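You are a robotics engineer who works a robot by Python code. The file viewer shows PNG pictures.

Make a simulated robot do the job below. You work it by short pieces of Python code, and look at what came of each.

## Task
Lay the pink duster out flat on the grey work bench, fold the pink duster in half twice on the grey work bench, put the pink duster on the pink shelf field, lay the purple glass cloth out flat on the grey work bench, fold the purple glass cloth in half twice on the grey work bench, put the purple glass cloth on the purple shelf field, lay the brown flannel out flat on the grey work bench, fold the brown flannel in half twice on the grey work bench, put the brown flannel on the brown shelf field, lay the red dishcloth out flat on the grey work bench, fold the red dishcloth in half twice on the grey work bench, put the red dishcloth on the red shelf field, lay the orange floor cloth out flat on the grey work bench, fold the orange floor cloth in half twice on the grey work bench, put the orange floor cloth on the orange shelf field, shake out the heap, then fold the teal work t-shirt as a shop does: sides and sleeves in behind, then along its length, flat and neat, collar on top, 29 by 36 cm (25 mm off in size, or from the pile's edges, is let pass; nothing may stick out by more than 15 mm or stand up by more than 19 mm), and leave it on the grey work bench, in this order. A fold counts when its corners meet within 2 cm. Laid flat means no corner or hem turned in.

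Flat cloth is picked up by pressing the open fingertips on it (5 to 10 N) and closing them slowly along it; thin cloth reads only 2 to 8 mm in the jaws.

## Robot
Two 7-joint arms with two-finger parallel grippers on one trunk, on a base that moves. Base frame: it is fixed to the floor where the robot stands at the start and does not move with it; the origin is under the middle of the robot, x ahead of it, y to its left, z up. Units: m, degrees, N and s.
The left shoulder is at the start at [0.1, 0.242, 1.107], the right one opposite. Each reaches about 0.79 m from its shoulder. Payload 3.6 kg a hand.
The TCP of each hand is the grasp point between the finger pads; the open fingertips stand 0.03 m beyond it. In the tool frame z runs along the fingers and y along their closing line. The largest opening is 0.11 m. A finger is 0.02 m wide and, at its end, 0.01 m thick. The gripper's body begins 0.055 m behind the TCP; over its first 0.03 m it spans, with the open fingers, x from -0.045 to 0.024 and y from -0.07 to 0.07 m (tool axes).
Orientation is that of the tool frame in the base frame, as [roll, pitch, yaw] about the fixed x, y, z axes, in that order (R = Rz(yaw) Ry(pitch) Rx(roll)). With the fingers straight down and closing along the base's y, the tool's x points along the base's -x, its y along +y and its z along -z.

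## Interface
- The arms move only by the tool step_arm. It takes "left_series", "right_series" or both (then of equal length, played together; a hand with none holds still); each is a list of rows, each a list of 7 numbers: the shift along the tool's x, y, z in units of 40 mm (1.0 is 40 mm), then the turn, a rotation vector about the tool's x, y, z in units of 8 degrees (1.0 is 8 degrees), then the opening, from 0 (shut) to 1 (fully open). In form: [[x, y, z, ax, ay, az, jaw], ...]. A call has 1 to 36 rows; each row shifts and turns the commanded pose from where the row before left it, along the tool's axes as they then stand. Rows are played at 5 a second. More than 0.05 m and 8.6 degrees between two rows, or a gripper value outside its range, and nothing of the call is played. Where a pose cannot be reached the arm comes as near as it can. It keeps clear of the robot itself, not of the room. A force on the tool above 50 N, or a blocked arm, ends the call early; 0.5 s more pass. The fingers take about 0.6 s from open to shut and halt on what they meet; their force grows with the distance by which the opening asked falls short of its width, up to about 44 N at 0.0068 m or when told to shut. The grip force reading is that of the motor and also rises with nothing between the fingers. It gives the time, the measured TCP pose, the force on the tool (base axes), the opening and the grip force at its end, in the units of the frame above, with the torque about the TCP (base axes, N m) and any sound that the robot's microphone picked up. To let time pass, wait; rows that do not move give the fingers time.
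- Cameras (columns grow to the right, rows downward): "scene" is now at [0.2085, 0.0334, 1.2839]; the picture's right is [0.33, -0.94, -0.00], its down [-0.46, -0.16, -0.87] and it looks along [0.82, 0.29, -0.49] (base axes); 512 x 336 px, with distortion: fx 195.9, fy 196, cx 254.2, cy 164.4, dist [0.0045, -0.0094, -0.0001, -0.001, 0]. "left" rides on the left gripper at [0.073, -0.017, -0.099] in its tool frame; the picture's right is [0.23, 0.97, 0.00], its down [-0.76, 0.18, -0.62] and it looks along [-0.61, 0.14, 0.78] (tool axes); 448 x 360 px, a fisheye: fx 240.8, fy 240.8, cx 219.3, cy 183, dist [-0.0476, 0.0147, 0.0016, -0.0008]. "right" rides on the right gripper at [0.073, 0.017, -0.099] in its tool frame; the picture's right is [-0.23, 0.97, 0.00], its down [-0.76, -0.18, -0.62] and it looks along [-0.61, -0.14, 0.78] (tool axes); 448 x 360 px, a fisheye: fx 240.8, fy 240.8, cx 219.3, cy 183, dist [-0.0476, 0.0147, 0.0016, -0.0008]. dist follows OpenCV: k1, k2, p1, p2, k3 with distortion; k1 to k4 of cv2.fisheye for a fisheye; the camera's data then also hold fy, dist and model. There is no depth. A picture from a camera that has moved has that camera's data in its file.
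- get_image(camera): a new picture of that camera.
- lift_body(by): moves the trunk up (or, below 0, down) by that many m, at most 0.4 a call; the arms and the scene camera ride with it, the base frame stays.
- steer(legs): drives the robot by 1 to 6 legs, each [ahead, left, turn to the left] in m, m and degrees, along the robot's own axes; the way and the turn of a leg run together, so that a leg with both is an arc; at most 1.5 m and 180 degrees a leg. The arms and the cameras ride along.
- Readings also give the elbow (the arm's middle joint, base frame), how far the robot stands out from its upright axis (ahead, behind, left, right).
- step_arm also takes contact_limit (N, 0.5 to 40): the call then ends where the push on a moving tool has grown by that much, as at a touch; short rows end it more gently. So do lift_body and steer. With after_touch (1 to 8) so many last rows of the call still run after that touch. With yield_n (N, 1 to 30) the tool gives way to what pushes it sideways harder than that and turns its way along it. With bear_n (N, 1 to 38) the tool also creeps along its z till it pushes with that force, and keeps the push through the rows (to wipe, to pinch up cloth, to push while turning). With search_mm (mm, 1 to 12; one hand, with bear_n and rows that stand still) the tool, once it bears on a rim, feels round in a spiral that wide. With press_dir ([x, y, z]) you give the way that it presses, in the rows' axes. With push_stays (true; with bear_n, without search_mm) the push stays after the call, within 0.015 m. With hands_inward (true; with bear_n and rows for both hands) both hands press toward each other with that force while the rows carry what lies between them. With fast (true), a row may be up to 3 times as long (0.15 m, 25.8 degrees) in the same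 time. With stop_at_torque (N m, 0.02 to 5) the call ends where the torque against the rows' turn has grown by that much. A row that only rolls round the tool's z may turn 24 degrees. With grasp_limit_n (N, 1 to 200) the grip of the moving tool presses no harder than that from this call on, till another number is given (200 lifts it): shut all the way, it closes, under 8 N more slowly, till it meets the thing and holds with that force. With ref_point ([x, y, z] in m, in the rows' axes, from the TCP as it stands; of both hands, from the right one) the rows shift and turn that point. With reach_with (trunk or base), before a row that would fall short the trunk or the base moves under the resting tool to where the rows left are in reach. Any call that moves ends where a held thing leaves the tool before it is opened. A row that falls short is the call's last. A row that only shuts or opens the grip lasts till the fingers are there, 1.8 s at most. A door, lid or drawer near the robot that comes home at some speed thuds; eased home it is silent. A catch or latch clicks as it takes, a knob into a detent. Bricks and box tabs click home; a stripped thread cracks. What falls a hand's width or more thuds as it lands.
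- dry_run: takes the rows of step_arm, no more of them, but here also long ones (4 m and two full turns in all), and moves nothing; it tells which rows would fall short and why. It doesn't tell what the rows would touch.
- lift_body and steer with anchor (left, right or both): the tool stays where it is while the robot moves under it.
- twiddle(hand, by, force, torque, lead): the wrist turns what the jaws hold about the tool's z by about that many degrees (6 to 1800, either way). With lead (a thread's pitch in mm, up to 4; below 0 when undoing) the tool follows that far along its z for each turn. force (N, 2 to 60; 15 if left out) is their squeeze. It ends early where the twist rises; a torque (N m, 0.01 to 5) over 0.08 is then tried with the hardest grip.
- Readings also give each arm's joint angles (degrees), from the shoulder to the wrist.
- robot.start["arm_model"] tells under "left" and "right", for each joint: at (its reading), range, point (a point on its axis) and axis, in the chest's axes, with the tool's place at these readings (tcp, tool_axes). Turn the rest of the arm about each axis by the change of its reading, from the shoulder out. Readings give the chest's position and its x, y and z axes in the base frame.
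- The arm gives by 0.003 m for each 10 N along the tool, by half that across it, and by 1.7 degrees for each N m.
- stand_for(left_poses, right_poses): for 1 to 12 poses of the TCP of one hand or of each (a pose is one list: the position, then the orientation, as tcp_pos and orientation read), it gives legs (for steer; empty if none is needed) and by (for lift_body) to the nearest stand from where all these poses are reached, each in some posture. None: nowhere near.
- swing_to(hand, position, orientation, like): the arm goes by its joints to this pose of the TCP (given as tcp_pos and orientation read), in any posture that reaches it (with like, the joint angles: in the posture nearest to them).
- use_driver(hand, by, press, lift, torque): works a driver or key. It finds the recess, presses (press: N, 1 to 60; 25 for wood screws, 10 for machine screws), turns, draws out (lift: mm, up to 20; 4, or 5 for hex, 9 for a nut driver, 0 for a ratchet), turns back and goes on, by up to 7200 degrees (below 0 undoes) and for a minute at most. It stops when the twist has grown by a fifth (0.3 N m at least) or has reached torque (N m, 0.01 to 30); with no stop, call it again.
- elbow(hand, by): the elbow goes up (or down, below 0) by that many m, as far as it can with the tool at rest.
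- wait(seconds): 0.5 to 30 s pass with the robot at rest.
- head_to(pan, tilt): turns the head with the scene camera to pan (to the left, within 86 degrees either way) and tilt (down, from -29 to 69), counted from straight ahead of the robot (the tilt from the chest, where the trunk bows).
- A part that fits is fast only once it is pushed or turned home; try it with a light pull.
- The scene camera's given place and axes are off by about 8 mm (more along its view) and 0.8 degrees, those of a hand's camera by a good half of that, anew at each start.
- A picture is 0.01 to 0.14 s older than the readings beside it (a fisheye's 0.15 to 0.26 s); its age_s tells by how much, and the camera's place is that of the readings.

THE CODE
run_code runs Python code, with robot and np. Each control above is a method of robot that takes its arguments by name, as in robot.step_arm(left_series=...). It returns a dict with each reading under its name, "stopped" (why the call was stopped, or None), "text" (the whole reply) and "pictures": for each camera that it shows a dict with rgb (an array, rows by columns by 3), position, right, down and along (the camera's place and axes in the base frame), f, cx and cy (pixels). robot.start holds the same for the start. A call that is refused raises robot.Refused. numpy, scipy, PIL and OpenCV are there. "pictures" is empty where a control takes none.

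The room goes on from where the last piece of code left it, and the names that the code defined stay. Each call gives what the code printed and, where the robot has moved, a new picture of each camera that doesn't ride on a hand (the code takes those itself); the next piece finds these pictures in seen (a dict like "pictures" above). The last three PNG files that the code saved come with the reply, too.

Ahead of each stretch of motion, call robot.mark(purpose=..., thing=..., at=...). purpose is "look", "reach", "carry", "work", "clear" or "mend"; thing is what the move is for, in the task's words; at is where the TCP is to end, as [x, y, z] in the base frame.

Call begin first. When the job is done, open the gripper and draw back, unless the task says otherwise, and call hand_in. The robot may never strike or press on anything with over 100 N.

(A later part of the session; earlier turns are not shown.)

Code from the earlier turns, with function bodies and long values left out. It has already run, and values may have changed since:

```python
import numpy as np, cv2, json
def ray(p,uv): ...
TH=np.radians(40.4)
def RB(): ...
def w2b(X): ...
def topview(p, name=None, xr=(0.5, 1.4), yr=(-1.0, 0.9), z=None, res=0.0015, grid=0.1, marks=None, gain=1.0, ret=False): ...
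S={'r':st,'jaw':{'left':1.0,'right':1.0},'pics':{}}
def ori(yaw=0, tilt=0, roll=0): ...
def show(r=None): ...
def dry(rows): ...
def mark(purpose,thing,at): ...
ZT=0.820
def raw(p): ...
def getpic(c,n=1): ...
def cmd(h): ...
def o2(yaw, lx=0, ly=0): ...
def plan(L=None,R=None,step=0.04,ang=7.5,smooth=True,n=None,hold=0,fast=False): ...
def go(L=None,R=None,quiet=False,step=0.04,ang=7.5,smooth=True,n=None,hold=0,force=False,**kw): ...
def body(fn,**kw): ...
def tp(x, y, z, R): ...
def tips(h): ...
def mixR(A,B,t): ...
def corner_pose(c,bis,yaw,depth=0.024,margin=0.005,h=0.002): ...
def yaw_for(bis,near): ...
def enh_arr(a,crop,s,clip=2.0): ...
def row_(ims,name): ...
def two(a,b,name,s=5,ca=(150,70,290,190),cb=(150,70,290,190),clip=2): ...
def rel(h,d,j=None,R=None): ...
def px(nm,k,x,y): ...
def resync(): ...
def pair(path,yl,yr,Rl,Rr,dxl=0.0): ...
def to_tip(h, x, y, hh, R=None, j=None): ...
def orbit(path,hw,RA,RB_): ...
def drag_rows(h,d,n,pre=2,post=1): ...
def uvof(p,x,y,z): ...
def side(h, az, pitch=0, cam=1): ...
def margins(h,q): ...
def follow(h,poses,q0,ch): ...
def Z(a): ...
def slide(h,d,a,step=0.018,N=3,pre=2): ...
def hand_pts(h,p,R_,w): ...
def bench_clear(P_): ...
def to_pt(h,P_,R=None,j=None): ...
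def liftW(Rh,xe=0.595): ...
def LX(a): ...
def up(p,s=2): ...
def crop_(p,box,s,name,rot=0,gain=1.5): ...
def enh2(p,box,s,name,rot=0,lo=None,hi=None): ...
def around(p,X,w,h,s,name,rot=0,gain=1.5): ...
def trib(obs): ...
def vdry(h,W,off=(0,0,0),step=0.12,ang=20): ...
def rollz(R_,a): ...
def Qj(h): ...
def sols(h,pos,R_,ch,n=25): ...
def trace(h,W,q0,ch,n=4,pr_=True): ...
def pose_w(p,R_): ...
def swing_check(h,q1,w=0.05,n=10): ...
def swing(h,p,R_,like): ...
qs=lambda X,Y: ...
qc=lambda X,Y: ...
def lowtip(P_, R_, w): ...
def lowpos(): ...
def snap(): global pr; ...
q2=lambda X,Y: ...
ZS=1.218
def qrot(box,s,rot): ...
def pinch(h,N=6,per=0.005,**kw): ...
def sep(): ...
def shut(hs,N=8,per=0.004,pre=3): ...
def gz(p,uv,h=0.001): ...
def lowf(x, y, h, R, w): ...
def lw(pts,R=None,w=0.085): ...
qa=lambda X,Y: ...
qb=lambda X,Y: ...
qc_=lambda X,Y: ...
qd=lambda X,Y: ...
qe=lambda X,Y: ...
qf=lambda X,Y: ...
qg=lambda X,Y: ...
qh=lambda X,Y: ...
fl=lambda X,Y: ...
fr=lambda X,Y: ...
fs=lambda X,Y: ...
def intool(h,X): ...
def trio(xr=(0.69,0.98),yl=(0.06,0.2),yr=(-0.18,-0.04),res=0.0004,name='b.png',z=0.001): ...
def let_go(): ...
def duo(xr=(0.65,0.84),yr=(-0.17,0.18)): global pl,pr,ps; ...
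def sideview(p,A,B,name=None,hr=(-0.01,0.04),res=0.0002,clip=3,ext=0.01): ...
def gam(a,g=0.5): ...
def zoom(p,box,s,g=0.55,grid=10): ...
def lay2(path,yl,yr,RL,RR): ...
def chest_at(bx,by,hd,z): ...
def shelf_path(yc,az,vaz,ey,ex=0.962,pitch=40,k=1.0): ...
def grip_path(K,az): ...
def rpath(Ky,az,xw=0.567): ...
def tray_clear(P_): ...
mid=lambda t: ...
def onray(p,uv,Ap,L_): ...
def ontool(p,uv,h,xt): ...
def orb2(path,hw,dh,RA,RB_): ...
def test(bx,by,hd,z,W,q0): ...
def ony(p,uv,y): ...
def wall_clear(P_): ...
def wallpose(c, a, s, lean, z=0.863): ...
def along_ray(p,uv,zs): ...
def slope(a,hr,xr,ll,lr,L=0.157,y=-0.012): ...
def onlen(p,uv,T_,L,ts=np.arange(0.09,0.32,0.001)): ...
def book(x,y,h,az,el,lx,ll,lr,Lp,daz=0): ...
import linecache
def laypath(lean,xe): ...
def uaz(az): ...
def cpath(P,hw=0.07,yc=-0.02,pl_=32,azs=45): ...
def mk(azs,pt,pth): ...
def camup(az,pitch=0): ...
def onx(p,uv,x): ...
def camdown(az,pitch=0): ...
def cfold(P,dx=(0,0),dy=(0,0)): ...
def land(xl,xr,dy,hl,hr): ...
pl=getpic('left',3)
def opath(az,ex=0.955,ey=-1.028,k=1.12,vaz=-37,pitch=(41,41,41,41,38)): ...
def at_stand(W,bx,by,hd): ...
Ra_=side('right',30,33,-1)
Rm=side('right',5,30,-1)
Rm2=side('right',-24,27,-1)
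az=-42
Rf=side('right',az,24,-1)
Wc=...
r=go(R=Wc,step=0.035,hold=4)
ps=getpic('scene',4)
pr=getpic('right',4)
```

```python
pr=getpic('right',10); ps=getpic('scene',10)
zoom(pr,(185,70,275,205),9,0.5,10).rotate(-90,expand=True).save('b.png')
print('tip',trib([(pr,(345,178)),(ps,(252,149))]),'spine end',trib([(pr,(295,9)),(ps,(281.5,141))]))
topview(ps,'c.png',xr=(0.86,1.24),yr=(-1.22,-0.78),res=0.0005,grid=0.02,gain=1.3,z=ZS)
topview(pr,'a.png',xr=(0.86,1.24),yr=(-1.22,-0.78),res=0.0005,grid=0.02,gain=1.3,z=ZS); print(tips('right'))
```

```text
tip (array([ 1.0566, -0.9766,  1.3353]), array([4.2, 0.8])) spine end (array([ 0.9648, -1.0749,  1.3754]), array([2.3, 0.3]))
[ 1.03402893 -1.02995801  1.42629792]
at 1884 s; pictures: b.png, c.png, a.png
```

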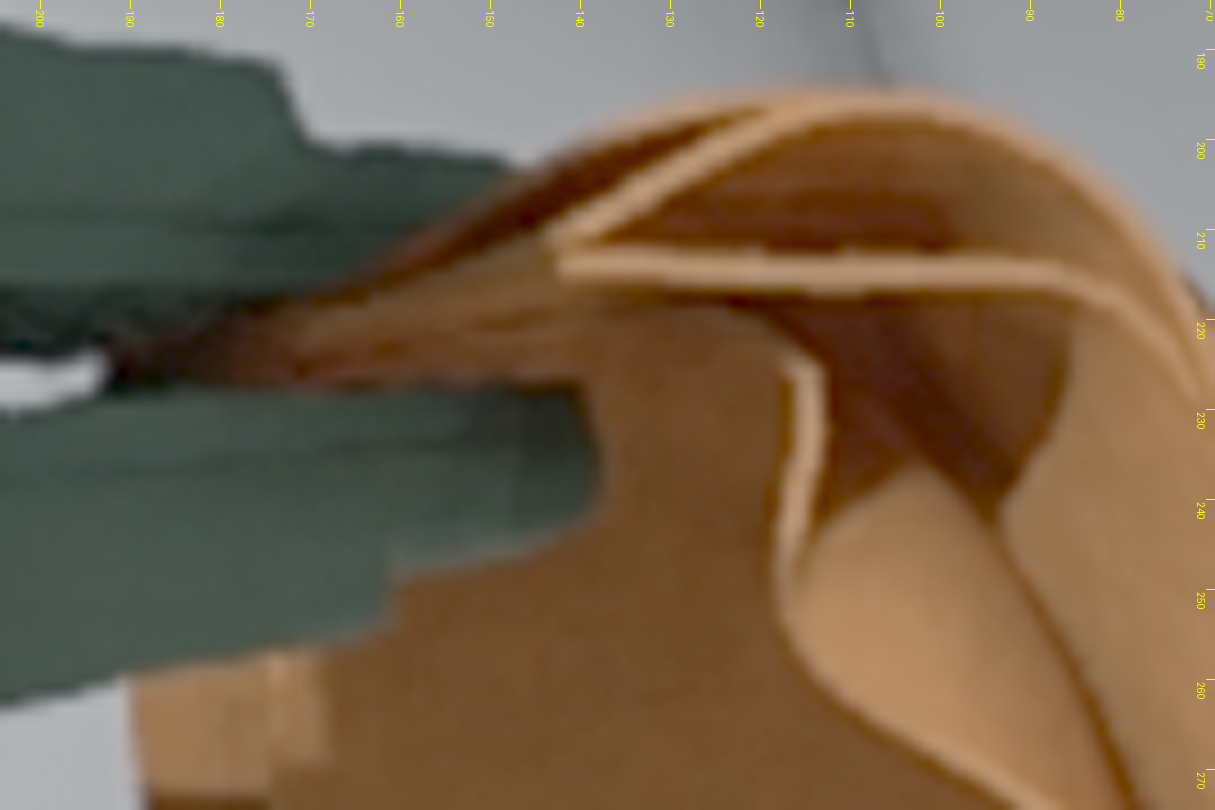

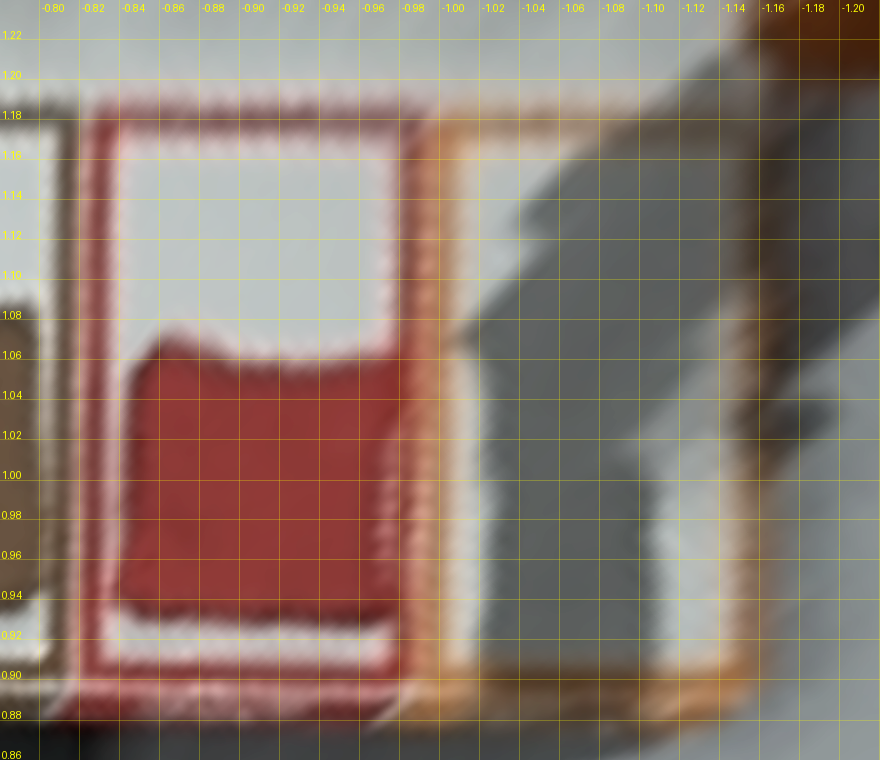

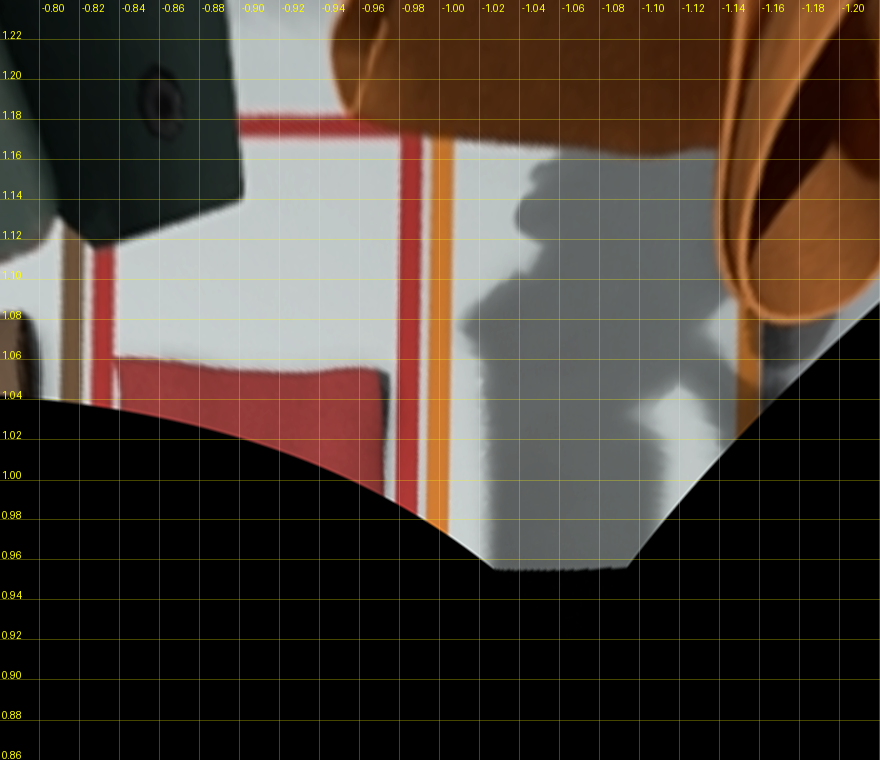

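```python
T_=tips('right')
for uv,L_ in[((300,55),0.16),((295,45),0.16),((300,55),0.15),((345,178),0.135),((295,9),0.095),((295,9),0.085)]:
    c0=w2b(pr['position']); d_=RB().T@ray(pr,np.array([uv],float))[0]; d_/=np.linalg.norm(d_)
    b=(c0-T_)@d_; q=b*b-((c0-T_)@(c0-T_)-L_**2)
    for s_ in(-1,1):
        X=c0+(-b+s_*np.sqrt(max(q,0)))*d_; print(uv,L_,s_,(X-T_).round(3),uvof(ps,*X).round(1),q<0)
zoom(ps,(240,120,295,165),18,0.6,5).save('a.png')
```

```text
(300, 55) 0.16 -1 [-0.151  0.029  0.045] [288.1 128.1] False
(300, 55) 0.16 1 [ 0.037 -0.077 -0.136] [268.5 149.6] False
(295, 45) 0.16 -1 [-0.151  0.03   0.045] [288.  128.1] False
(295, 45) 0.16 1 [ 0.029 -0.086 -0.132] [270.7 148.7] False
(300, 55) 0.15 -1 [-0.143  0.025  0.038] [287.1 129.3] False
(300, 55) 0.15 1 [ 0.029 -0.072 -0.128] [269.1 148.9] False
(345, 178) 0.135 -1 [-0.13   0.026  0.027] [283.9 131.3] False
(345, 178) 0.135 1 [ 0.045  0.057 -0.114] [248.6 153. ] False
(295, 9) 0.095 -1 [-0.081 -0.035 -0.038] [282.7 139.7] True
(295, 9) 0.095 1 [-0.081 -0.035 -0.038] [282.7 139.7] True
(295, 9) 0.085 -1 [-0.081 -0.035 -0.038] [282.7 139.7] True
(295, 9) 0.085 1 [-0.081 -0.035 -0.038] [282.7 139.7] True
at 1884 s; pictures: a.png
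```

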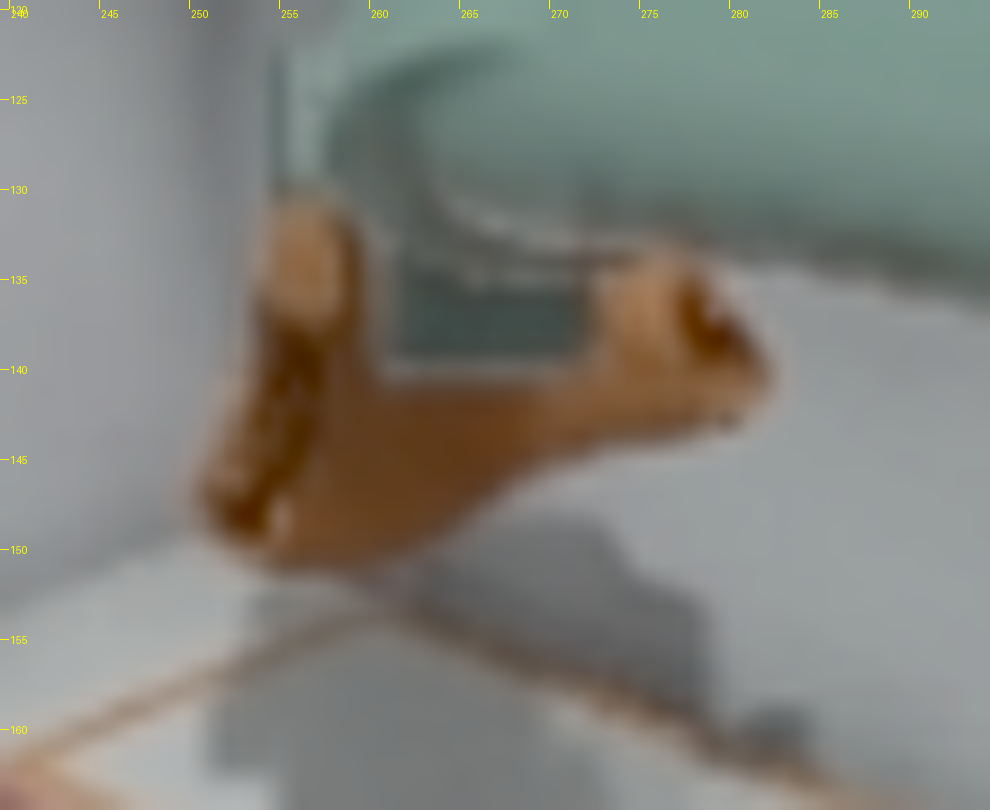

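```python
def shelf_clear(P_):
    dx=0.895-P_[:,0]; dz=P_[:,2]-ZS
    dd=np.where((dx>0)&(dz>0),np.hypot(dx,dz),np.maximum(dx,dz))
    m=(P_[:,0]>0.925)&(P_[:,1]>-0.98); dd=np.where(m,dz-0.02,dd)
    i=dd.argmin(); return round(float(dd[i]),4),int(i)
PP=[(1.055,-1.066,0.165,-42,27),(1.05,-1.066,0.125,-42,32),(1.03,-1.064,0.095,-41,36),(1.003,-1.056,0.064,-40,39),(0.978,-1.042,0.037,-39,39),(0.959,-1.031,0.019,-38,33)]
Wl=[(tp(x,y,ZS+h,side('right',a,p_,-1)),side('right',a,p_,-1),0) for x,y,h,a,p_ in PP]
print([shelf_clear(hand_pts('right',p,R_,0.004)) for p,R_,_ in Wl]); print(dry(plan(R=Wl,step=0.018)))
r=go(R=Wl[:3],step=0.018,hold=2)
ps=getpic('scene',6); pr=getpic('right',4)
zoom(ps,(225,115,315,195),11,0.7,grid=10).save('a.png'); zoom(pr,(100,0,420,260),3,0.5,20).rotate(-90,expand=True).save('b.png')
topview(pr,'c.png',xr=(0.92,1.2),yr=(-1.22,-0.92),res=0.0004,grid=0.02,gain=1.3,z=ZS+0.003); print(tips('right'))
```

```text
[(0.1212, 3), (0.0907, 3), (0.0683, 3), (0.0431, 3), (0.0277, 27), (0.0089, 27)]
every row is in reach
t 1885.8 stopped: None
  left [0.6491 0.034  1.2048] [-123.1   10.    -0.5] F [-0.   0.1 -0.1] w 0.0332 g 0.1 q [68, 52, -85, 105, -126, 99, 58]
  right [ 1.0109 -1.0499  1.3307] [ 48.9  -0.1 -54.1] F [ 0.4 -0.6 -0.5] w 0.0044 g 43.9 q [39, 83, -47, 43, 71, -37, -42]
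  base [ 0.375 -0.33 ] 21.1 chest [ 0.379 -0.329  1.52 ] bow 0.3 trunk [-0.634, 0.129]
[ 1.02922765 -1.06585645  1.31310886]
at 1886 s; pictures: scene, a.png, b.png, c.png
```

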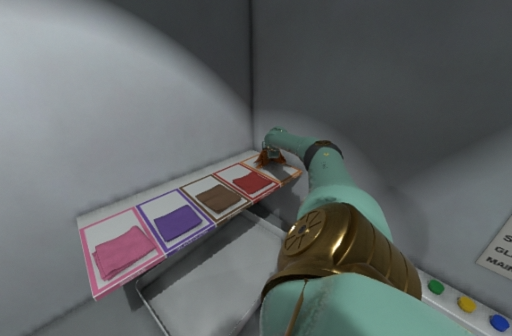

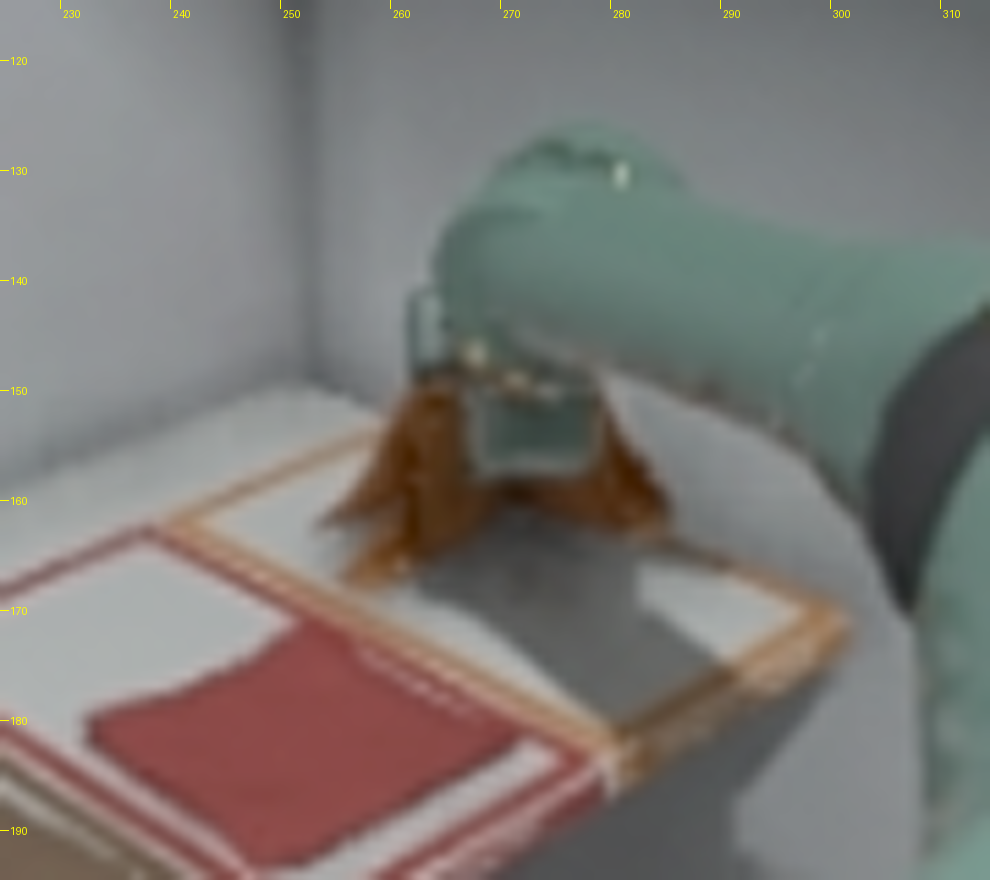

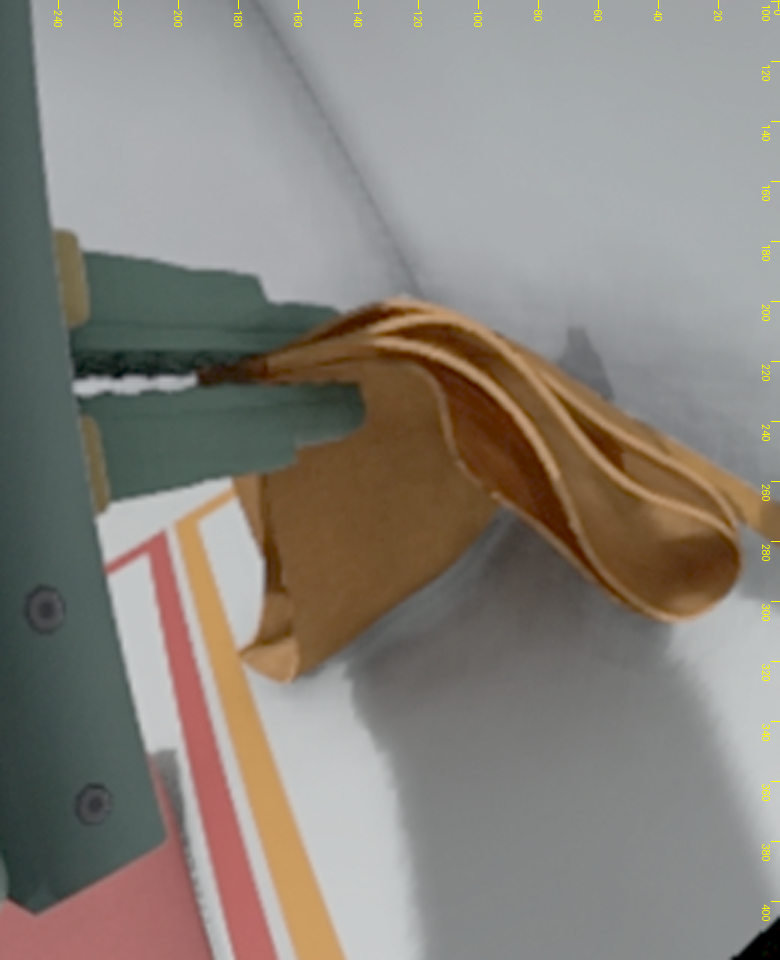

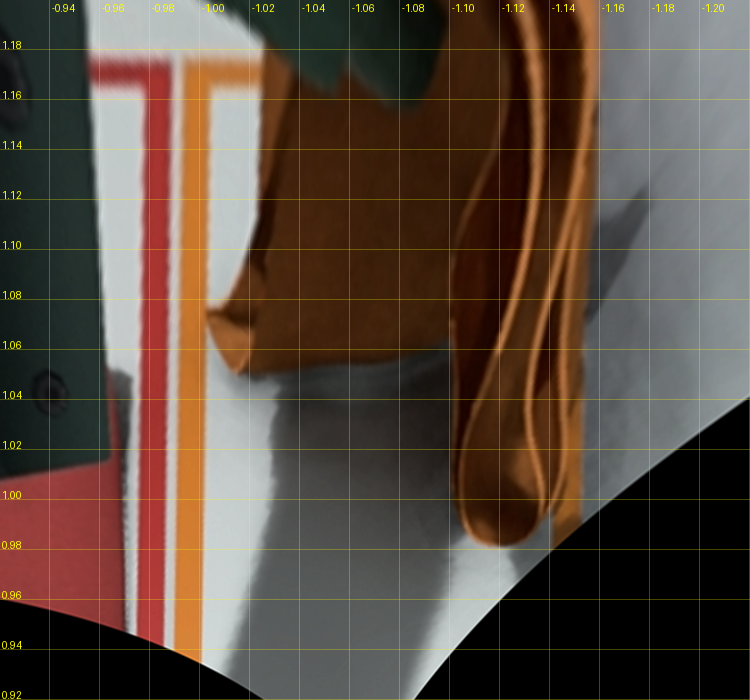

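```python
PP=[(1.003,-1.057,0.078,-40,38),(0.980,-1.045,0.05,-39,39),(0.963,-1.035,0.024,-38,35)]
Wl=[(tp(x,y,ZS+h,side('right',a,p_,-1)),side('right',a,p_,-1),0) for x,y,h,a,p_ in PP]
r=go(R=Wl,step=0.014,hold=2)
ps=getpic('scene',6); pr=getpic('right',4)
zoom(ps,(225,115,315,195),11,0.7,grid=10).save('a.png'); zoom(pr,(100,0,420,260),3,0.5,20).rotate(-90,expand=True).save('b.png')
topview(pr,'c.png',xr=(0.9,1.2),yr=(-1.22,-0.92),res=0.0004,grid=0.02,gain=1.3,z=ZS+0.005); print(tips('right'))
```

```text
t 1888.0 stopped: None
  left [0.6491 0.034  1.2048] [-123.1   10.    -0.5] F [ 0.1  0.2 -0.3] w 0.0332 g 0.1 q [69, 52, -85, 105, -126, 99, 58]
  right [ 0.9452 -1.0207  1.2586] [ 52.1  -0.1 -55. ] F [0.6 0.3 0.3] w 0.0044 g 44.4 q [28, 97, -72, 68, 31, -21, 19]
  base [ 0.375 -0.33 ] 21.1 chest [ 0.379 -0.329  1.52 ] bow 0.3 trunk [-0.634, 0.129]
[ 0.96454046 -1.03579287  1.24139273]
at 1888 s; pictures: scene, a.png, b.png, c.png
```

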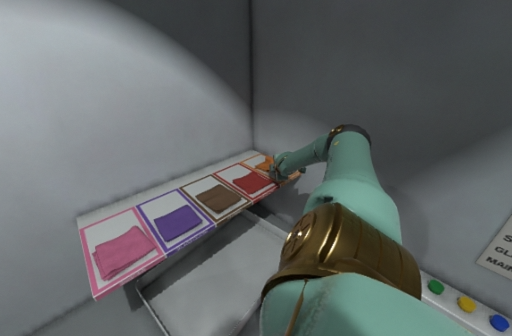

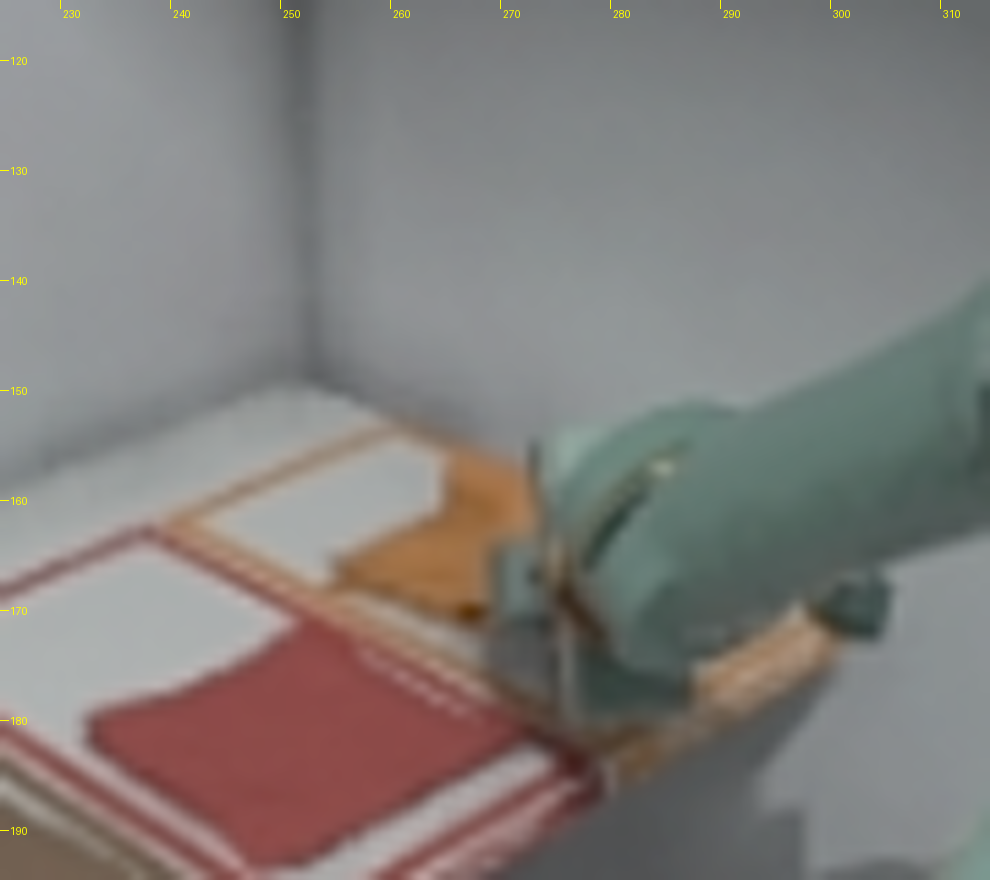

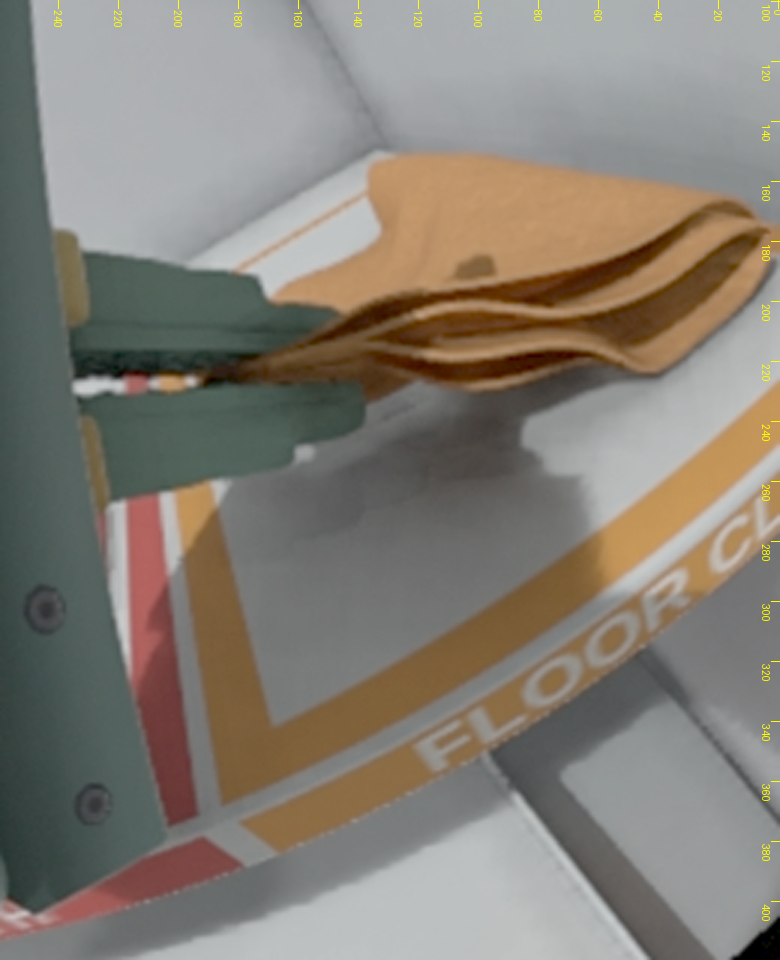

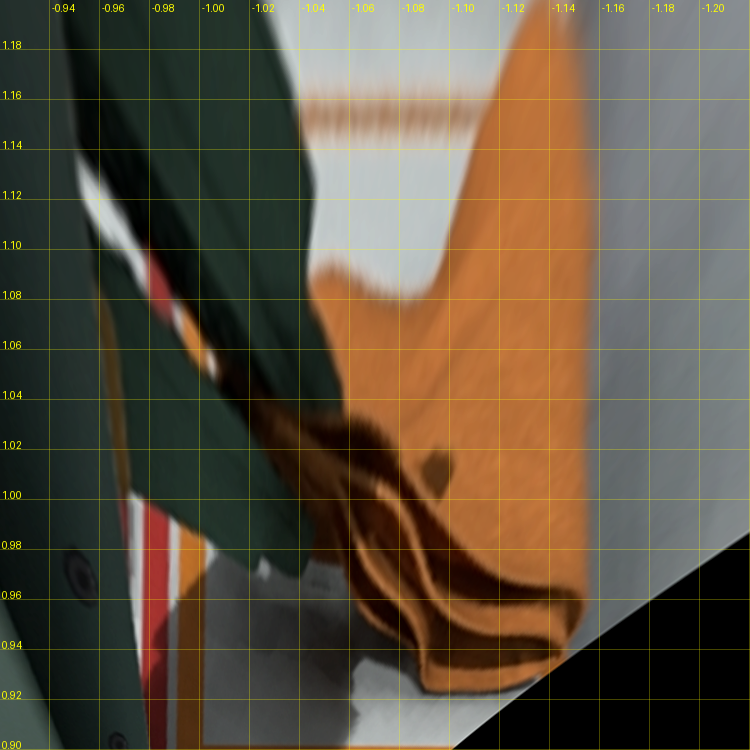

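```python
az=-38; Rg=side('right',az,29,-1); ug=uaz(az-2)
E2=np.array([0.961,-1.034,ZS+0.0145])
print(shelf_clear(hand_pts('right',tp(*(E2+[0,0,0.003]),Rg),Rg,0.014)))
go(R=[to_pt('right',E2,Rg,0)],step=0.012,quiet=True)
mark('clear','orange floor cloth',tp(*(E2-0.08*ug+[0,0,0.03]),Rg))
go(R=[to_pt('right',E2+[0,0,0.003],Rg,0.014/0.11)],hold=1,quiet=True)
Rv=side('right',-34,40,-1)
r=go(R=[to_pt('right',E2-0.045*ug+[0,0,0.003],Rg,0.014/0.11),to_pt('right',E2-0.065*ug+[0,0,0.008],Rg,0.014/0.11),to_pt('right',E2-0.072*ug+[0,0.0,0.035],Rv,0.035/0.11)],step=0.012,hold=1)
ps=getpic('scene',4); pr=getpic('right',8)
zoom(pr,(110,0,330,220),5,0.5,grid=10).rotate(-90,expand=True).save('b.png')
topview(pr,'c.png',xr=(0.88,1.14),yr=(-1.18,-0.96),res=0.0003,grid=0.02,gain=1.5,z=ZS+0.004); zoom(ps,(225,125,315,195),11,0.7,grid=10).save('a.png')
```

```text
(0.0026, 27)
t 1892.4 stopped: None
  left [0.6488 0.0336 1.205 ] [-123.1   10.    -0.5] F [-0.8 -0.6 -1. ] w 0.0332 g 0.1 q [68, 52, -85, 105, -126, 98, 58]
  right [ 0.8838 -0.9752  1.2863] [ 56.   -0.1 -50. ] F [-0.2  0.1 -0.1] w 0.0344 g 0.1 q [24, 112, -75, 92, 22, -23, 35]
  base [ 0.375 -0.33 ] 21.1 chest [ 0.379 -0.33   1.521] bow 0.2 trunk [-0.634, 0.129]
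at 1892 s; pictures: scene, b.png, c.png, a.png
```

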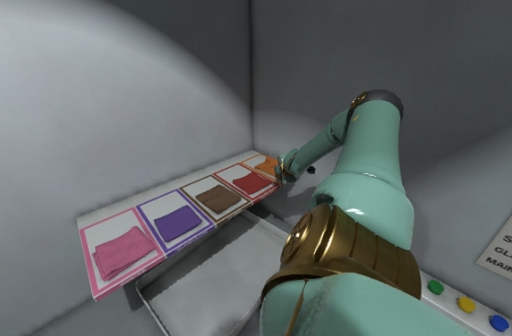

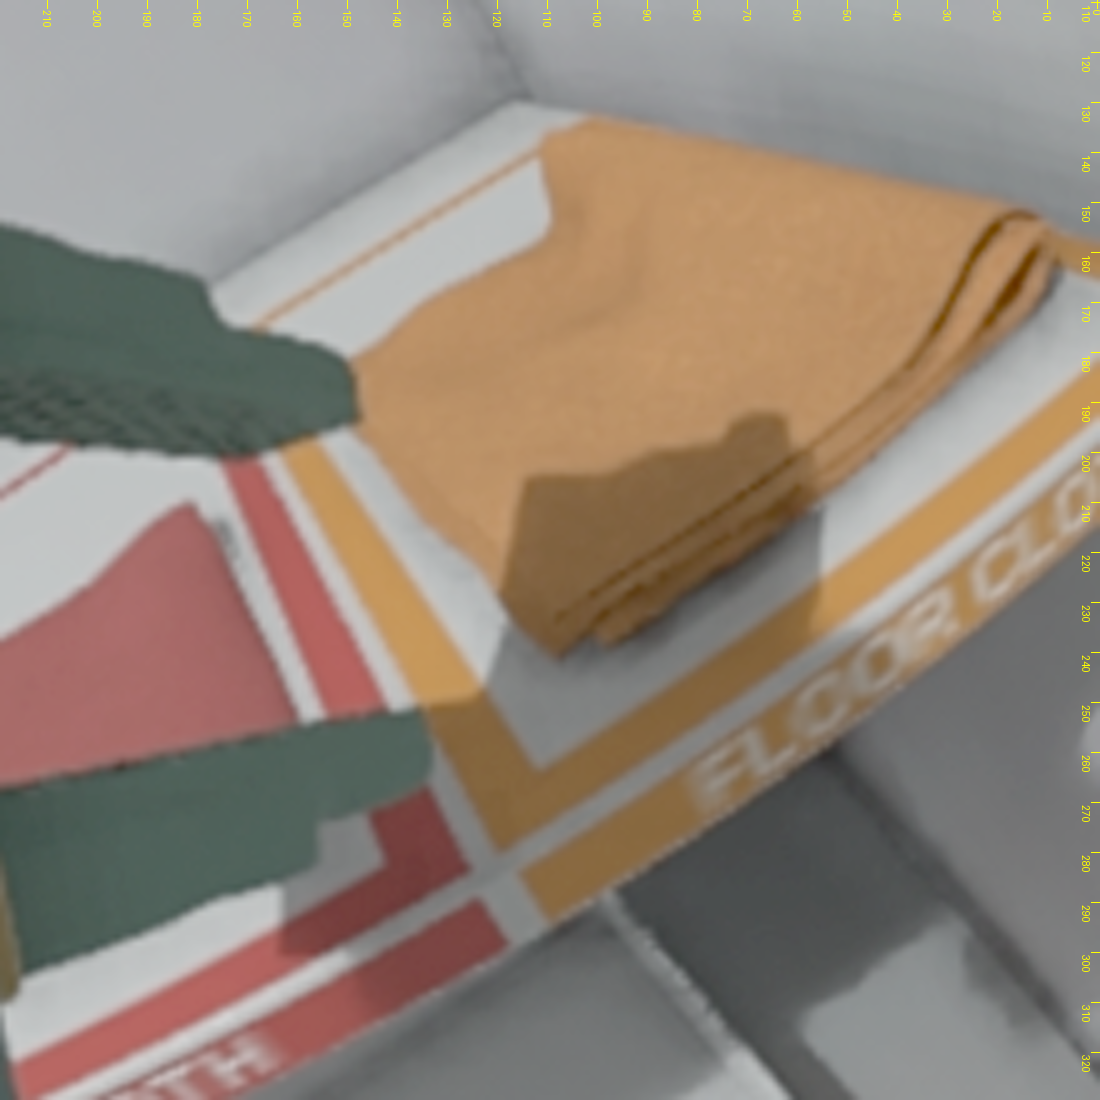

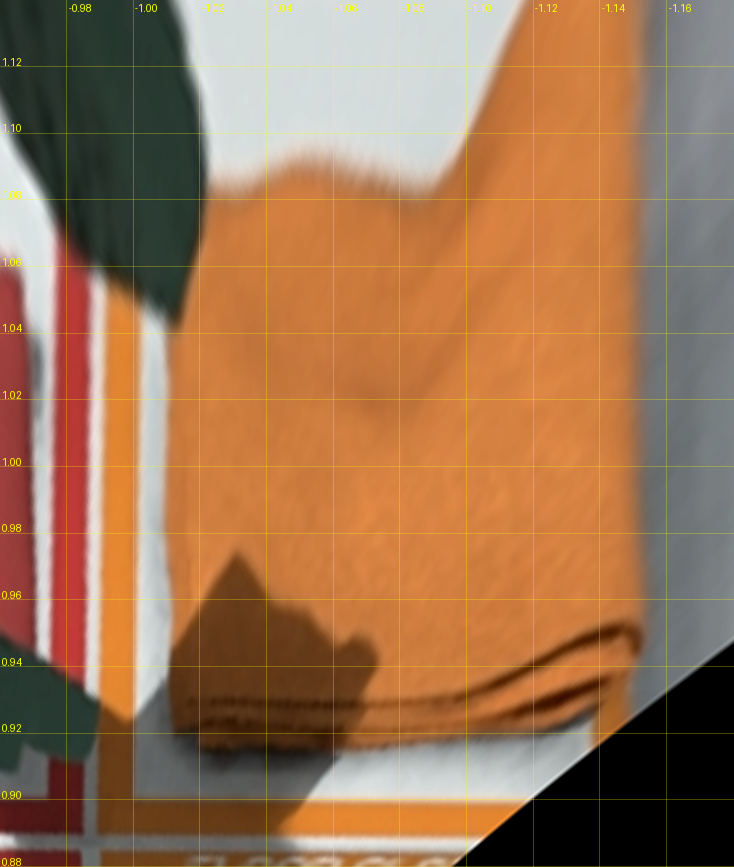

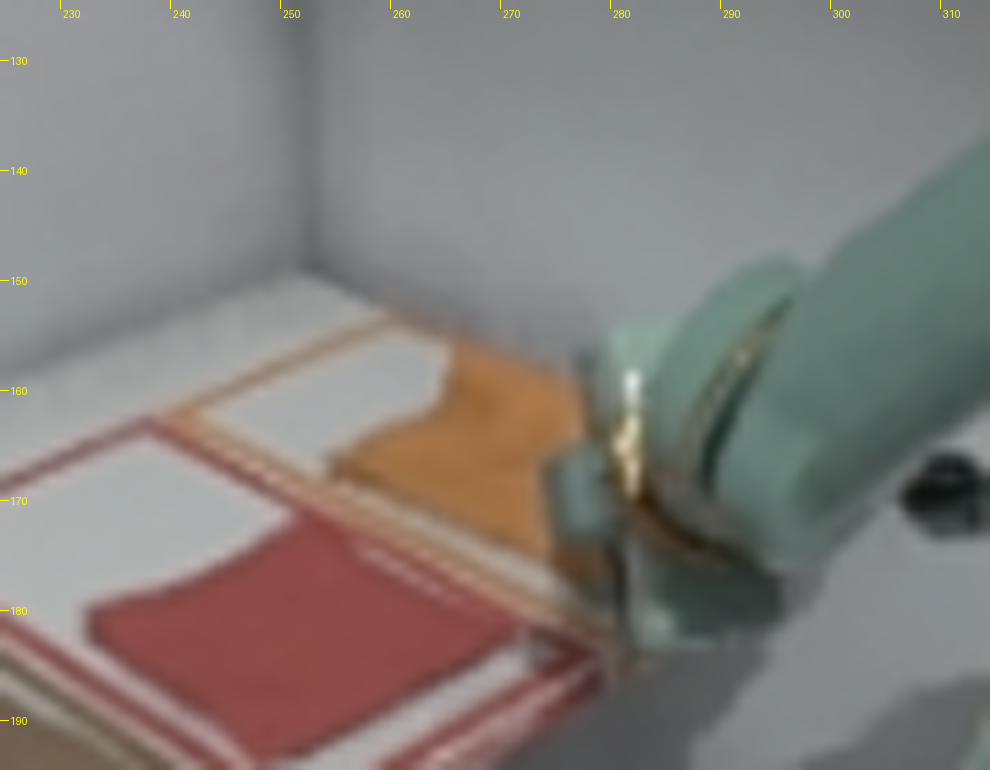

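```python
mark('reach','teal work t-shirt',(1.05,0.12,0.95))
R1=side('right',-15,55,-1); R2=o2(100,15)
W=[(tp(0.85,-0.93,1.285,R1),R1,0.35),(tp(0.84,-0.70,1.22,o2(90,22)),o2(90,22),0.5),(tp(0.85,-0.42,1.15,Z(20)@o2(90,20)),Z(20)@o2(90,20),0.5)]
print(vdry('right',W))
go(R=W,step=0.045,quiet=True)
a=np.radians(21.1); d=np.array([-0.015,0.39]); leg=[float(d@[np.cos(a),np.sin(a)]),float(d@[-np.sin(a),np.cos(a)]),0]
body('head_to',pan=0,tilt=42)
body('steer',legs=[leg,[0,0,-21.1]]); show()
ps=getpic('scene',6); pl=getpic('left',4); pr=getpic('right',4)
zoom(ps,(0,0,512,336),2,0.7,50).save('a.png')
```

```text
every row is in reach
t 1903.1 stopped: None
  left [0.7439 0.3062 1.2053] [-144.    10.1   -0.5] F [-0.1  0.9  0.1] w 0.0332 g 0.1 q [68, 52, -86, 105, -126, 99, 58]
  right [ 0.76   -0.193   1.1761] [ 89.3  -0.1 -20.1] F [ 0.6 -0.8  0.8] w 0.0554 g 0.0 q [23, 47, -41, 119, 69, -106, -7]
  base [0.361 0.062] -0.1 chest [0.363 0.063 1.521] bow 0.2 trunk [-0.634, 0.129]
at 1903 s; pictures: scene, a.png
```

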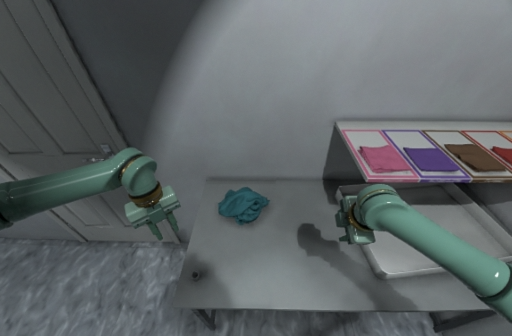

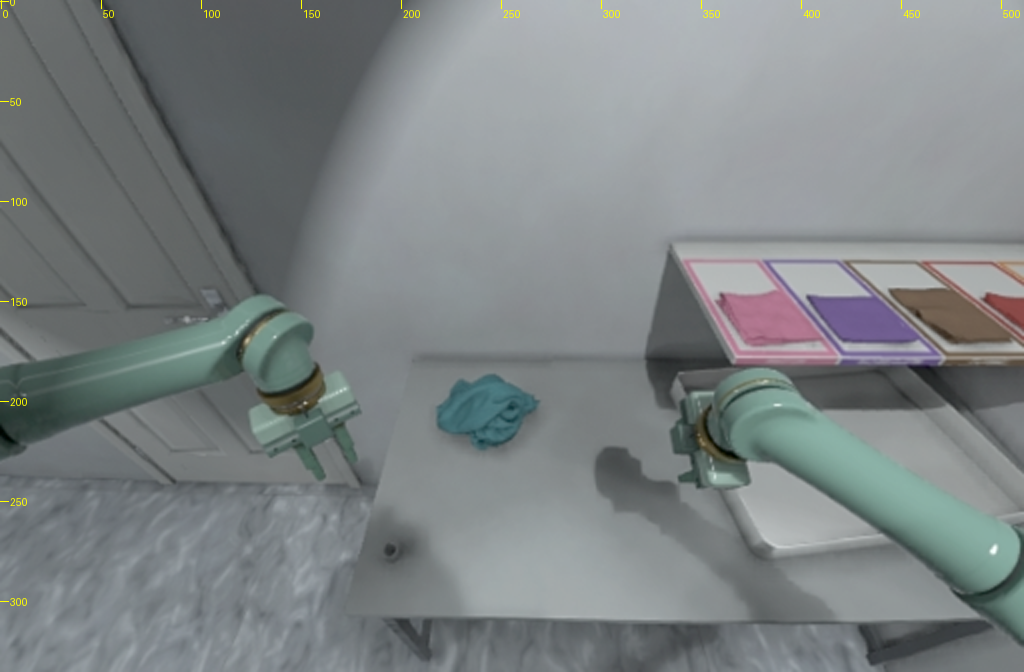

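```python
body('lift_body',by=-0.26); show()
ps=getpic('scene',12); pl=getpic('left',6); pr=getpic('right',4)
zoom(ps,(195,115,290,185),12,0.6,10).save('a.png'); zoom(pl,(130,70,310,230),6,0.6,10).save('b.png')
topview(ps,'c.png',xr=(0.58,1.32),yr=(-0.6,0.45),res=0.0009,grid=0.05,gain=1.3,z=ZT)
```

```text
t 1906.8 stopped: None
  left [0.7423 0.3055 0.9455] [-144.    10.1   -0.5] F [ 0.5  0.1 -0.6] w 0.0332 g 0.1 q [66, 56, -79, 113, -131, 102, 59]
  right [ 0.7605 -0.1914  0.917 ] [ 89.3  -0.1 -20.1] F [ 0.4 -0.1 -0.1] w 0.0554 g 0.1 q [33, 56, -52, 126, 68, -100, 0]
  base [0.361 0.062] 0.0 chest [0.394 0.063 1.261] bow 5.1 trunk [-0.374, 0.389]
at 1907 s; pictures: scene, a.png, b.png, c.png
```

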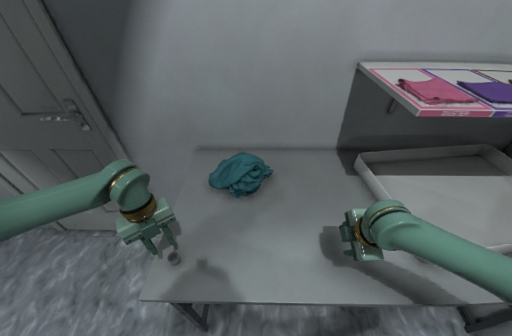

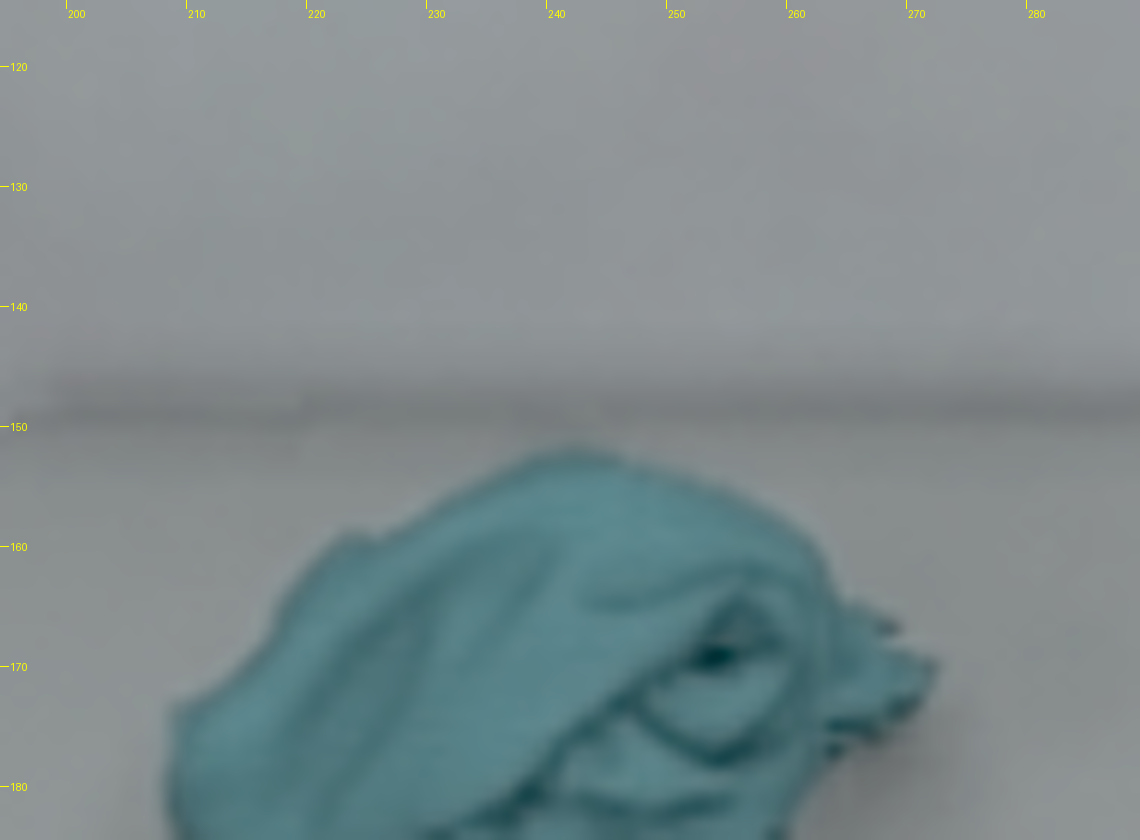

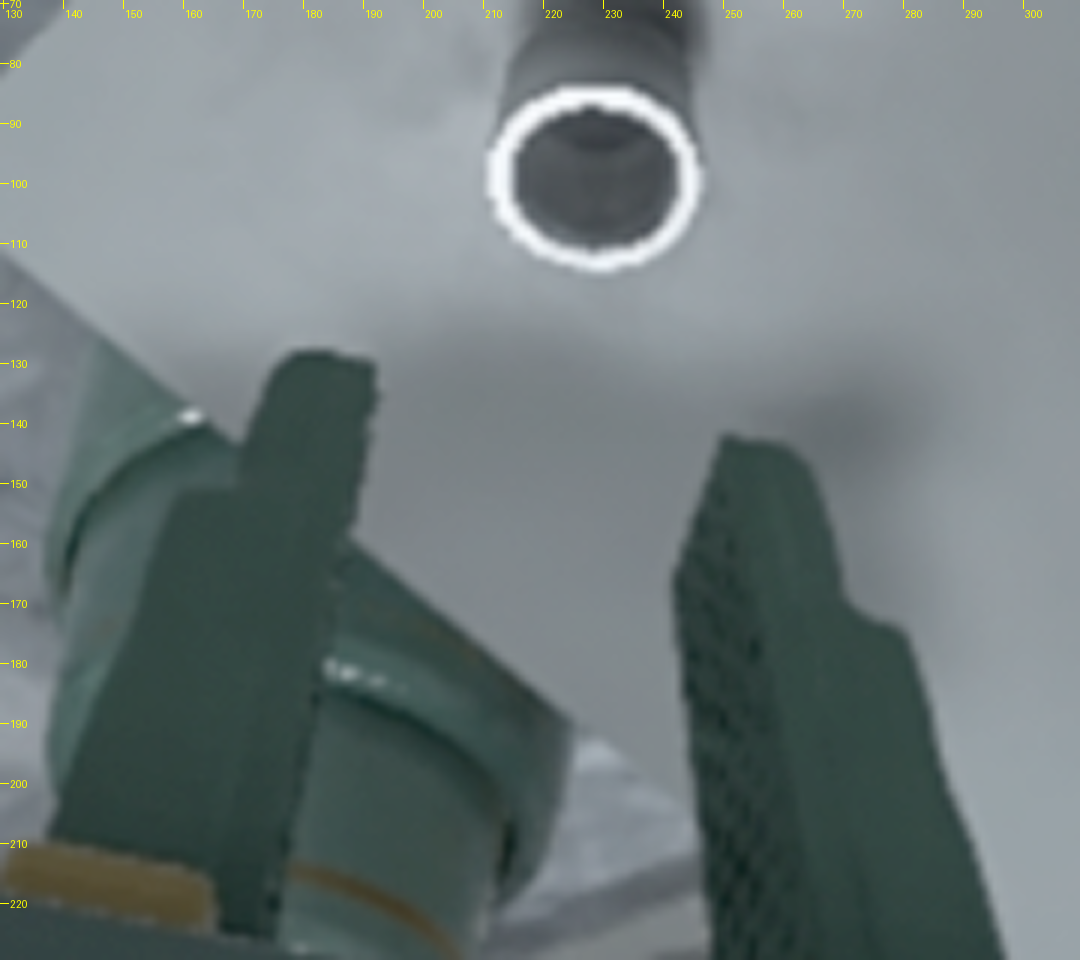

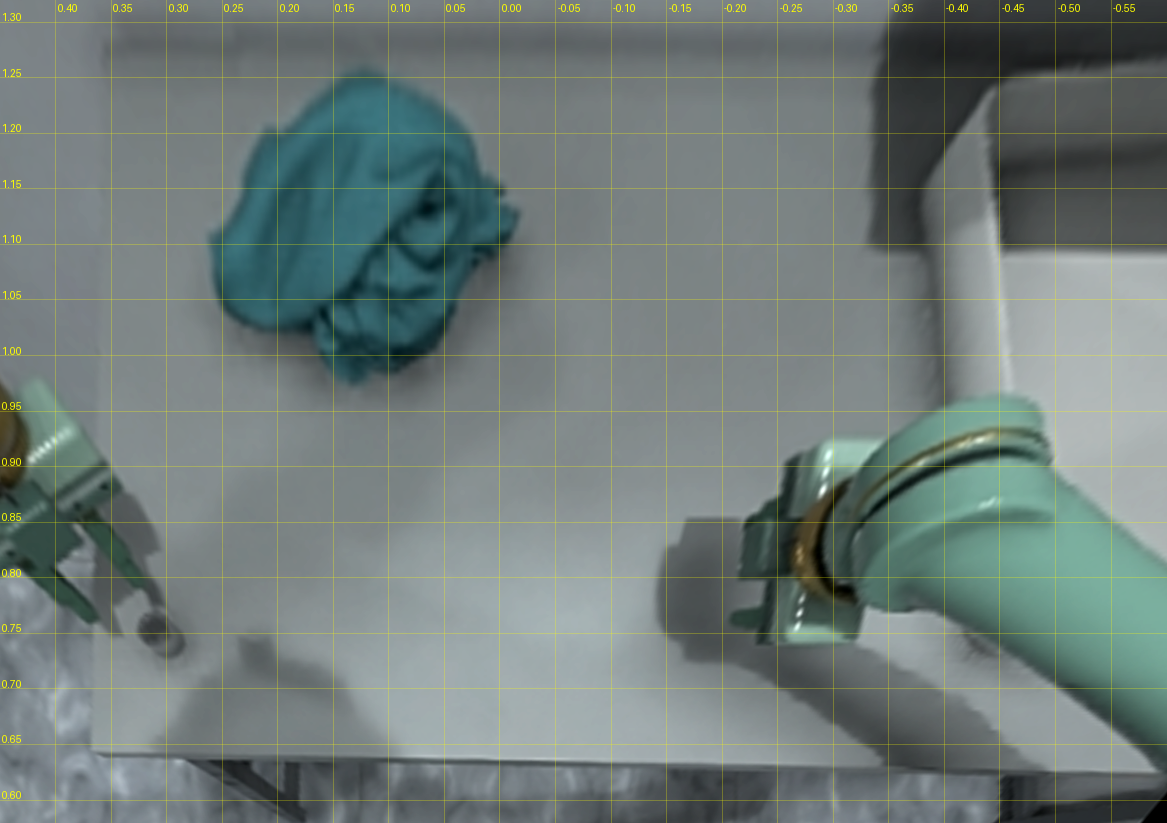

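```python
print(gz(pl,(228.5,99),0.035),trib([(pl,(228.5,99)),(ps,(173,256.5))]))
TUBE=gz(pl,(228.5,99),0.035)[0]; plTube=pl
Rg=ori(25,22)
go(R=[(tp(0.87,-0.09,0.95,mixR(cmd('right')[1],Rg,0.5)),mixR(cmd('right')[1],Rg,0.5),0.5),(tp(1.0,0.05,0.975,Rg),Rg,0.55)],step=0.04,hold=1)
pr=getpic('right',8); ps=getpic('scene',6)
zoom(pr,(100,20,360,240),4.5,0.55,20).save('a.png')
```

```text
[[0.74346434 0.30055841 0.855     ]] (array([0.7412, 0.2977, 0.8482]), array([0.3, 0.1]))
t 1910.4 stopped: None
  left [0.7432 0.306  0.9451] [-144.    10.1   -0.5] F [ 0.3 -0.1 -0.5] w 0.0332 g 0.1 q [66, 56, -79, 112, -131, 102, 59]
  right [0.9915 0.0439 0.9997] [24.8 21.9 -0. ] F [-0.7 -0.2  0.3] w 0.0604 g 0.2 q [68, 1, -50, 58, 69, -98, 46]
  base [0.361 0.062] 0.0 chest [0.394 0.063 1.261] bow 5.1 trunk [-0.374, 0.389]
at 1910 s; pictures: scene, a.png
```

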